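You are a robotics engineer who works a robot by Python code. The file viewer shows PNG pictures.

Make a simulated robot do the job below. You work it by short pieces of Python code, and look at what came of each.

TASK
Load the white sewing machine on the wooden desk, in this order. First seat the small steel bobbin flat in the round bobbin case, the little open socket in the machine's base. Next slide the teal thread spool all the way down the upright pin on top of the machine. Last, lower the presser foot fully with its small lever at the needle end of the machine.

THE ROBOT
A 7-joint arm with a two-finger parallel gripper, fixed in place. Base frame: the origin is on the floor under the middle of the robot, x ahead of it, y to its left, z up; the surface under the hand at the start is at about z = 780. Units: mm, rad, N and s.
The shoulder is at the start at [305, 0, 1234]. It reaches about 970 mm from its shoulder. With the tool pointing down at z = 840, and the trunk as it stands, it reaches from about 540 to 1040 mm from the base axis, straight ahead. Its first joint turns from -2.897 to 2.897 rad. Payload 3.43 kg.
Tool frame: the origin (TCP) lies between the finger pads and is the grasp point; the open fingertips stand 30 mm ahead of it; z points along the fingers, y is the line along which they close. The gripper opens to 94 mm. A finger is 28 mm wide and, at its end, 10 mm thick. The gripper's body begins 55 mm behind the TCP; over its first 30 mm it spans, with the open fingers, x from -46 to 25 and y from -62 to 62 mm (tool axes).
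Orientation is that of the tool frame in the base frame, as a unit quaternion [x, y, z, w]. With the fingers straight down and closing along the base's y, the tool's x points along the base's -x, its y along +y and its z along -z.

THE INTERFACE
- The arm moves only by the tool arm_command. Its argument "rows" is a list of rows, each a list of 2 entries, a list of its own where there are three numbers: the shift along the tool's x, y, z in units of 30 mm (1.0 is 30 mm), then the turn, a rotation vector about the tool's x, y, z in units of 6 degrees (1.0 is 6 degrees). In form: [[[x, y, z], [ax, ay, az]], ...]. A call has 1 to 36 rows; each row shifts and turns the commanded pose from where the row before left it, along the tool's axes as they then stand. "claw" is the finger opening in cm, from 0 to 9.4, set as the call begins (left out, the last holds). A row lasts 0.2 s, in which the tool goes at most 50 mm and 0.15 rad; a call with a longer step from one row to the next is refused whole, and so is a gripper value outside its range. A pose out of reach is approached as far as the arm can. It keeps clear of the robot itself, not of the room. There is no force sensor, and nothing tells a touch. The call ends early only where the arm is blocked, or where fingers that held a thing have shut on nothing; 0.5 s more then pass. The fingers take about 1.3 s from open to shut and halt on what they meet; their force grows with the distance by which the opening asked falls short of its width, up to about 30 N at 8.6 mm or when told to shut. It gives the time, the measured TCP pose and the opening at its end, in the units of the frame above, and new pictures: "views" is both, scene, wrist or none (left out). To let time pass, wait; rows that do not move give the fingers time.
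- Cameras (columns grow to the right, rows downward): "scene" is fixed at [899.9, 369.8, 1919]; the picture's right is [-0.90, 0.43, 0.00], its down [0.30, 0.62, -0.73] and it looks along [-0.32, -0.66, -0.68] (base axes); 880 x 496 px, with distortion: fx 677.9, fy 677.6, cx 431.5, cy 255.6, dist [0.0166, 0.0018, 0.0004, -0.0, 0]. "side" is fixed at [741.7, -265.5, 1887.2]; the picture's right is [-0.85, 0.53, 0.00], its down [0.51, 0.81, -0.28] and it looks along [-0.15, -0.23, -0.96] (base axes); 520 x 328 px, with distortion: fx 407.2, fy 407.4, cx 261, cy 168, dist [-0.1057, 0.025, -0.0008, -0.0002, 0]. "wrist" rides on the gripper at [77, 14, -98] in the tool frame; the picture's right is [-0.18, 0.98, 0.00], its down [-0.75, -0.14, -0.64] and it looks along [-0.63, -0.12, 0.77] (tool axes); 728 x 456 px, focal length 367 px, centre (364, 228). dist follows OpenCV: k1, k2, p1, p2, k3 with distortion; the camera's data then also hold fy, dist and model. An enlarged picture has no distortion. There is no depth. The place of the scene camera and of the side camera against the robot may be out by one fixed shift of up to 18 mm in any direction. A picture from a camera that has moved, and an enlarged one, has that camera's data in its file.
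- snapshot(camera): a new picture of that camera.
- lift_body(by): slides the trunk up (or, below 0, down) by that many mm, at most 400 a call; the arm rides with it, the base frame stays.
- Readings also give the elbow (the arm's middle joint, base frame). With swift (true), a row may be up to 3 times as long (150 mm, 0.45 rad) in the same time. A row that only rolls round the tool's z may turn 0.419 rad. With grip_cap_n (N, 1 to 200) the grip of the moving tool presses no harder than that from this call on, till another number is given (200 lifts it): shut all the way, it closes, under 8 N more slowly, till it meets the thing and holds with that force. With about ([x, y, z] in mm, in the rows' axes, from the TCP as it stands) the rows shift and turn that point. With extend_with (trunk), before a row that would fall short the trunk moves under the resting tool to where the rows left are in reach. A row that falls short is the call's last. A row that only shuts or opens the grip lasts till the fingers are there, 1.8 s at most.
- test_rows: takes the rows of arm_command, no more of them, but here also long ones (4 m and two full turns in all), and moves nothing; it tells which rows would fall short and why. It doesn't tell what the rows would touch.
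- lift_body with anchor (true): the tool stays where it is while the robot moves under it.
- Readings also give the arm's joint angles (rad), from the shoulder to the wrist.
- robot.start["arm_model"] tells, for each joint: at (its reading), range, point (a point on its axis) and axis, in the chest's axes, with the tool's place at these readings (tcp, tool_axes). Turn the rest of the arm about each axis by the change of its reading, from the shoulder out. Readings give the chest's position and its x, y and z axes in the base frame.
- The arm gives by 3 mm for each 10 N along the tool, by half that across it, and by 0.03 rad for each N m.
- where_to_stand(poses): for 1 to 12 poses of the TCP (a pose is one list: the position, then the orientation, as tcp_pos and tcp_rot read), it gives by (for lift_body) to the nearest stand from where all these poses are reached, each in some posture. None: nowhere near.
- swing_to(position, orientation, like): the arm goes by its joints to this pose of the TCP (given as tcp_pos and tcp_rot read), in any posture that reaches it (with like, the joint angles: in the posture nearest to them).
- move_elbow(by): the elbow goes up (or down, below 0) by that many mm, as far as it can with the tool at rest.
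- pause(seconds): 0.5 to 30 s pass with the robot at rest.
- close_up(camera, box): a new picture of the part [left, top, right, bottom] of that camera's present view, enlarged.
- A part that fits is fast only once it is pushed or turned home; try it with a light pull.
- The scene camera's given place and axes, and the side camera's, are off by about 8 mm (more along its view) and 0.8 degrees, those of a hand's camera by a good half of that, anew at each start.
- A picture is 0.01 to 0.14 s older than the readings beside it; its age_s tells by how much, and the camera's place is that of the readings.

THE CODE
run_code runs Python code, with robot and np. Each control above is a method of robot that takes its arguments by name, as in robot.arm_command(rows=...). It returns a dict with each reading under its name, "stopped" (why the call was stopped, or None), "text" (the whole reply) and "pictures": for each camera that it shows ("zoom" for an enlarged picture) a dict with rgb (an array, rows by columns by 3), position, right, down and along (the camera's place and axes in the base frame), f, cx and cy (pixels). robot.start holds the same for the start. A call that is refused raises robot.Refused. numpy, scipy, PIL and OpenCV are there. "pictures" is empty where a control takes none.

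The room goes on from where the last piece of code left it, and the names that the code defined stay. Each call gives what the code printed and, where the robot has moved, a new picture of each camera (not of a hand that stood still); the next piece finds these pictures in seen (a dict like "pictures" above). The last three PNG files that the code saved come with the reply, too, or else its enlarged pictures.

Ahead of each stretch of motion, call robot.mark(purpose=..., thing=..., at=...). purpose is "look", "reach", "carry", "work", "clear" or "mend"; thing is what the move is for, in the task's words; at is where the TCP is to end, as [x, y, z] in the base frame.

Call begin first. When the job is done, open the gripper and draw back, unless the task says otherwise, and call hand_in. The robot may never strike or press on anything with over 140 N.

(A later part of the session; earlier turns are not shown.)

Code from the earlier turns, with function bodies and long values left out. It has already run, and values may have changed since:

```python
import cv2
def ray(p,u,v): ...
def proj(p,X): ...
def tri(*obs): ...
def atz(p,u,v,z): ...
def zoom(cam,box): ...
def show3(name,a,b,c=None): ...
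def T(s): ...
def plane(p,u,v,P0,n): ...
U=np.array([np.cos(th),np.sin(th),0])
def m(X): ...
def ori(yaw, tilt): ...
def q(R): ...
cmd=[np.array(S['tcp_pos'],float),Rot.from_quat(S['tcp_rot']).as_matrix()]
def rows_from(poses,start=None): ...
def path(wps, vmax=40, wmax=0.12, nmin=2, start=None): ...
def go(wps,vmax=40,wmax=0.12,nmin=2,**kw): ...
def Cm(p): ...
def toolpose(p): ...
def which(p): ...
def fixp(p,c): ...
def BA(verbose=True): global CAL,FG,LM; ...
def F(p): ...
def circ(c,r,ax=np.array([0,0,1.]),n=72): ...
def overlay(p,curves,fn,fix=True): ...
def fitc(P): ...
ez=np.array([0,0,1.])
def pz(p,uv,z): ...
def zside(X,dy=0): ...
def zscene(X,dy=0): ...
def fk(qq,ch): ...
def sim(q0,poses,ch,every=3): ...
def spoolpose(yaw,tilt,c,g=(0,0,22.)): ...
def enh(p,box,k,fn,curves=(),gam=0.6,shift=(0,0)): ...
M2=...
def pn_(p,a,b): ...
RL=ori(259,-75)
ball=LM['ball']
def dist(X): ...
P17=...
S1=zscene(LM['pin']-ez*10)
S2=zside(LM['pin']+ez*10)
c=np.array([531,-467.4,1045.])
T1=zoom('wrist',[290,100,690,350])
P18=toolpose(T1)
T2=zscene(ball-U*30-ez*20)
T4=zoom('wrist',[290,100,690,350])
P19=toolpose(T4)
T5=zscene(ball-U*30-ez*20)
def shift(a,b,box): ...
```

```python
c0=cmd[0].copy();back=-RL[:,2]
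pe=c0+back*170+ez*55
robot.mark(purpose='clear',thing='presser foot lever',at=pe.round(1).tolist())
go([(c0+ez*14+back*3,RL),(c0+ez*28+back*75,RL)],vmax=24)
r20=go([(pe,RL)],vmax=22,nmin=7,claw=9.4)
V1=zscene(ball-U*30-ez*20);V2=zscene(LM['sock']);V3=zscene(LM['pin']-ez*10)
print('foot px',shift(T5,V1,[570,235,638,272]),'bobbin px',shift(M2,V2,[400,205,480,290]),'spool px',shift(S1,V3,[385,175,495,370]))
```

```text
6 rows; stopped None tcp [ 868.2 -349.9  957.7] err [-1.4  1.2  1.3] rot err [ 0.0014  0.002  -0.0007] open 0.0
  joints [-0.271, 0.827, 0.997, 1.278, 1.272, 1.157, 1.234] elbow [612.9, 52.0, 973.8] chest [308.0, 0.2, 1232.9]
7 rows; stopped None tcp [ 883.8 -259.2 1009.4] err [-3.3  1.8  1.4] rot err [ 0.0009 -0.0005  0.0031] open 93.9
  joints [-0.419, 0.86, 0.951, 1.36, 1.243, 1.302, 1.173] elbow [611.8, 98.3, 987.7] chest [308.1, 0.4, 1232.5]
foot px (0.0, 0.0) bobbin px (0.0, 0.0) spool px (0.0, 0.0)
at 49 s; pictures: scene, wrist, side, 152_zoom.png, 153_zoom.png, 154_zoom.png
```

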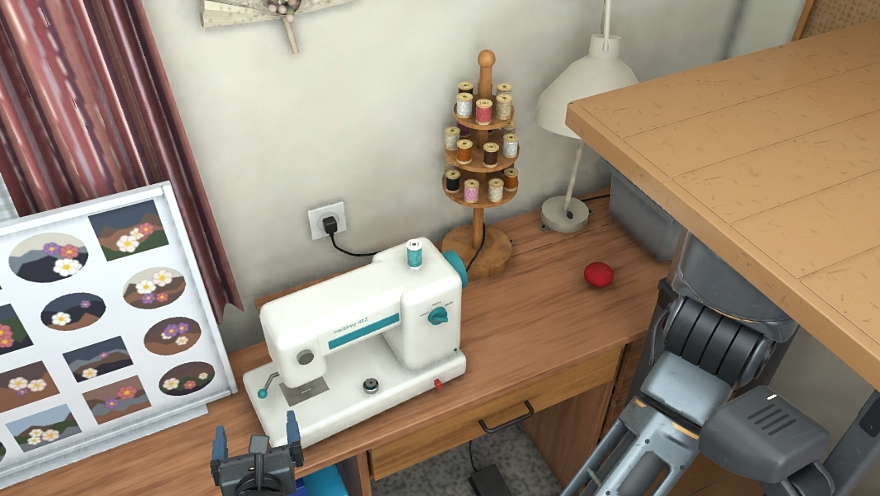

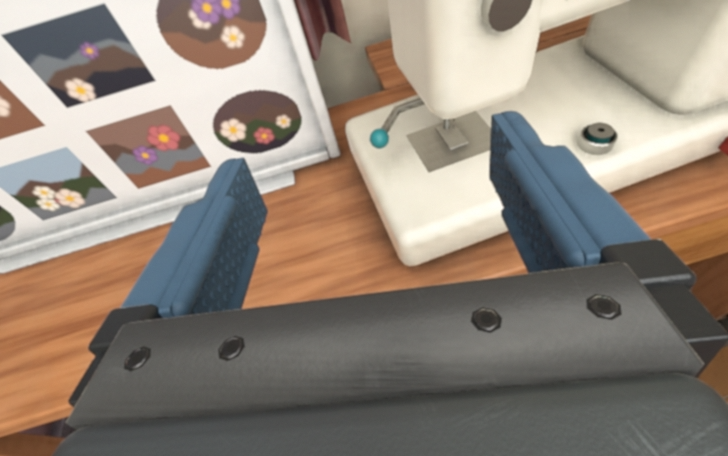

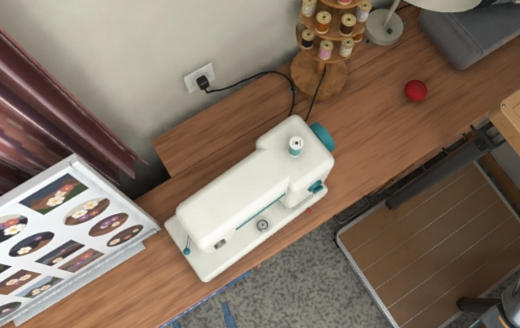

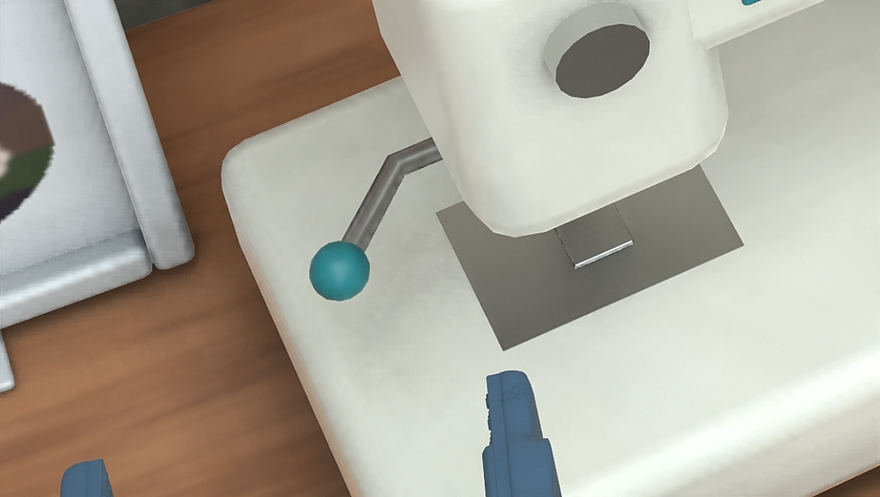

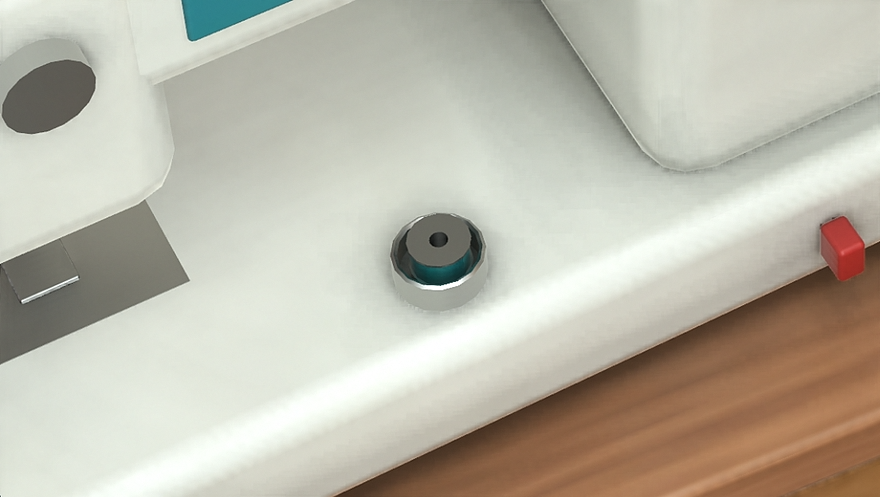

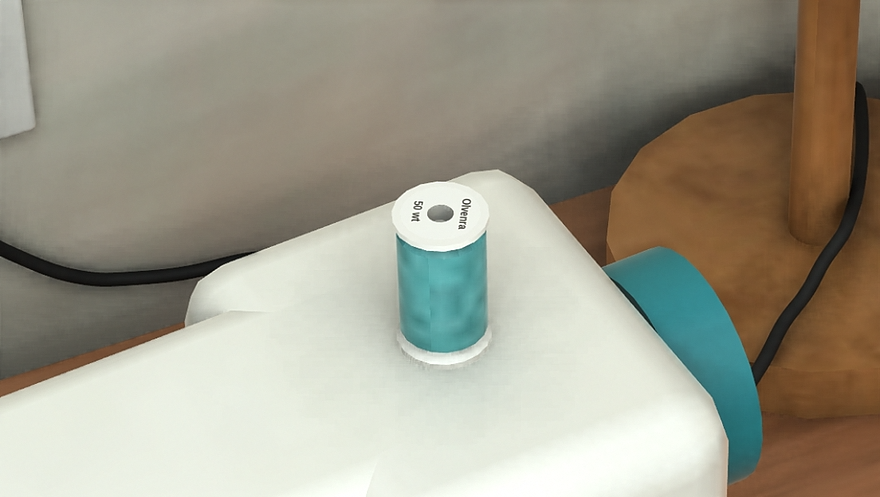

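Request:
hand_in()

```text
Handed in.
```

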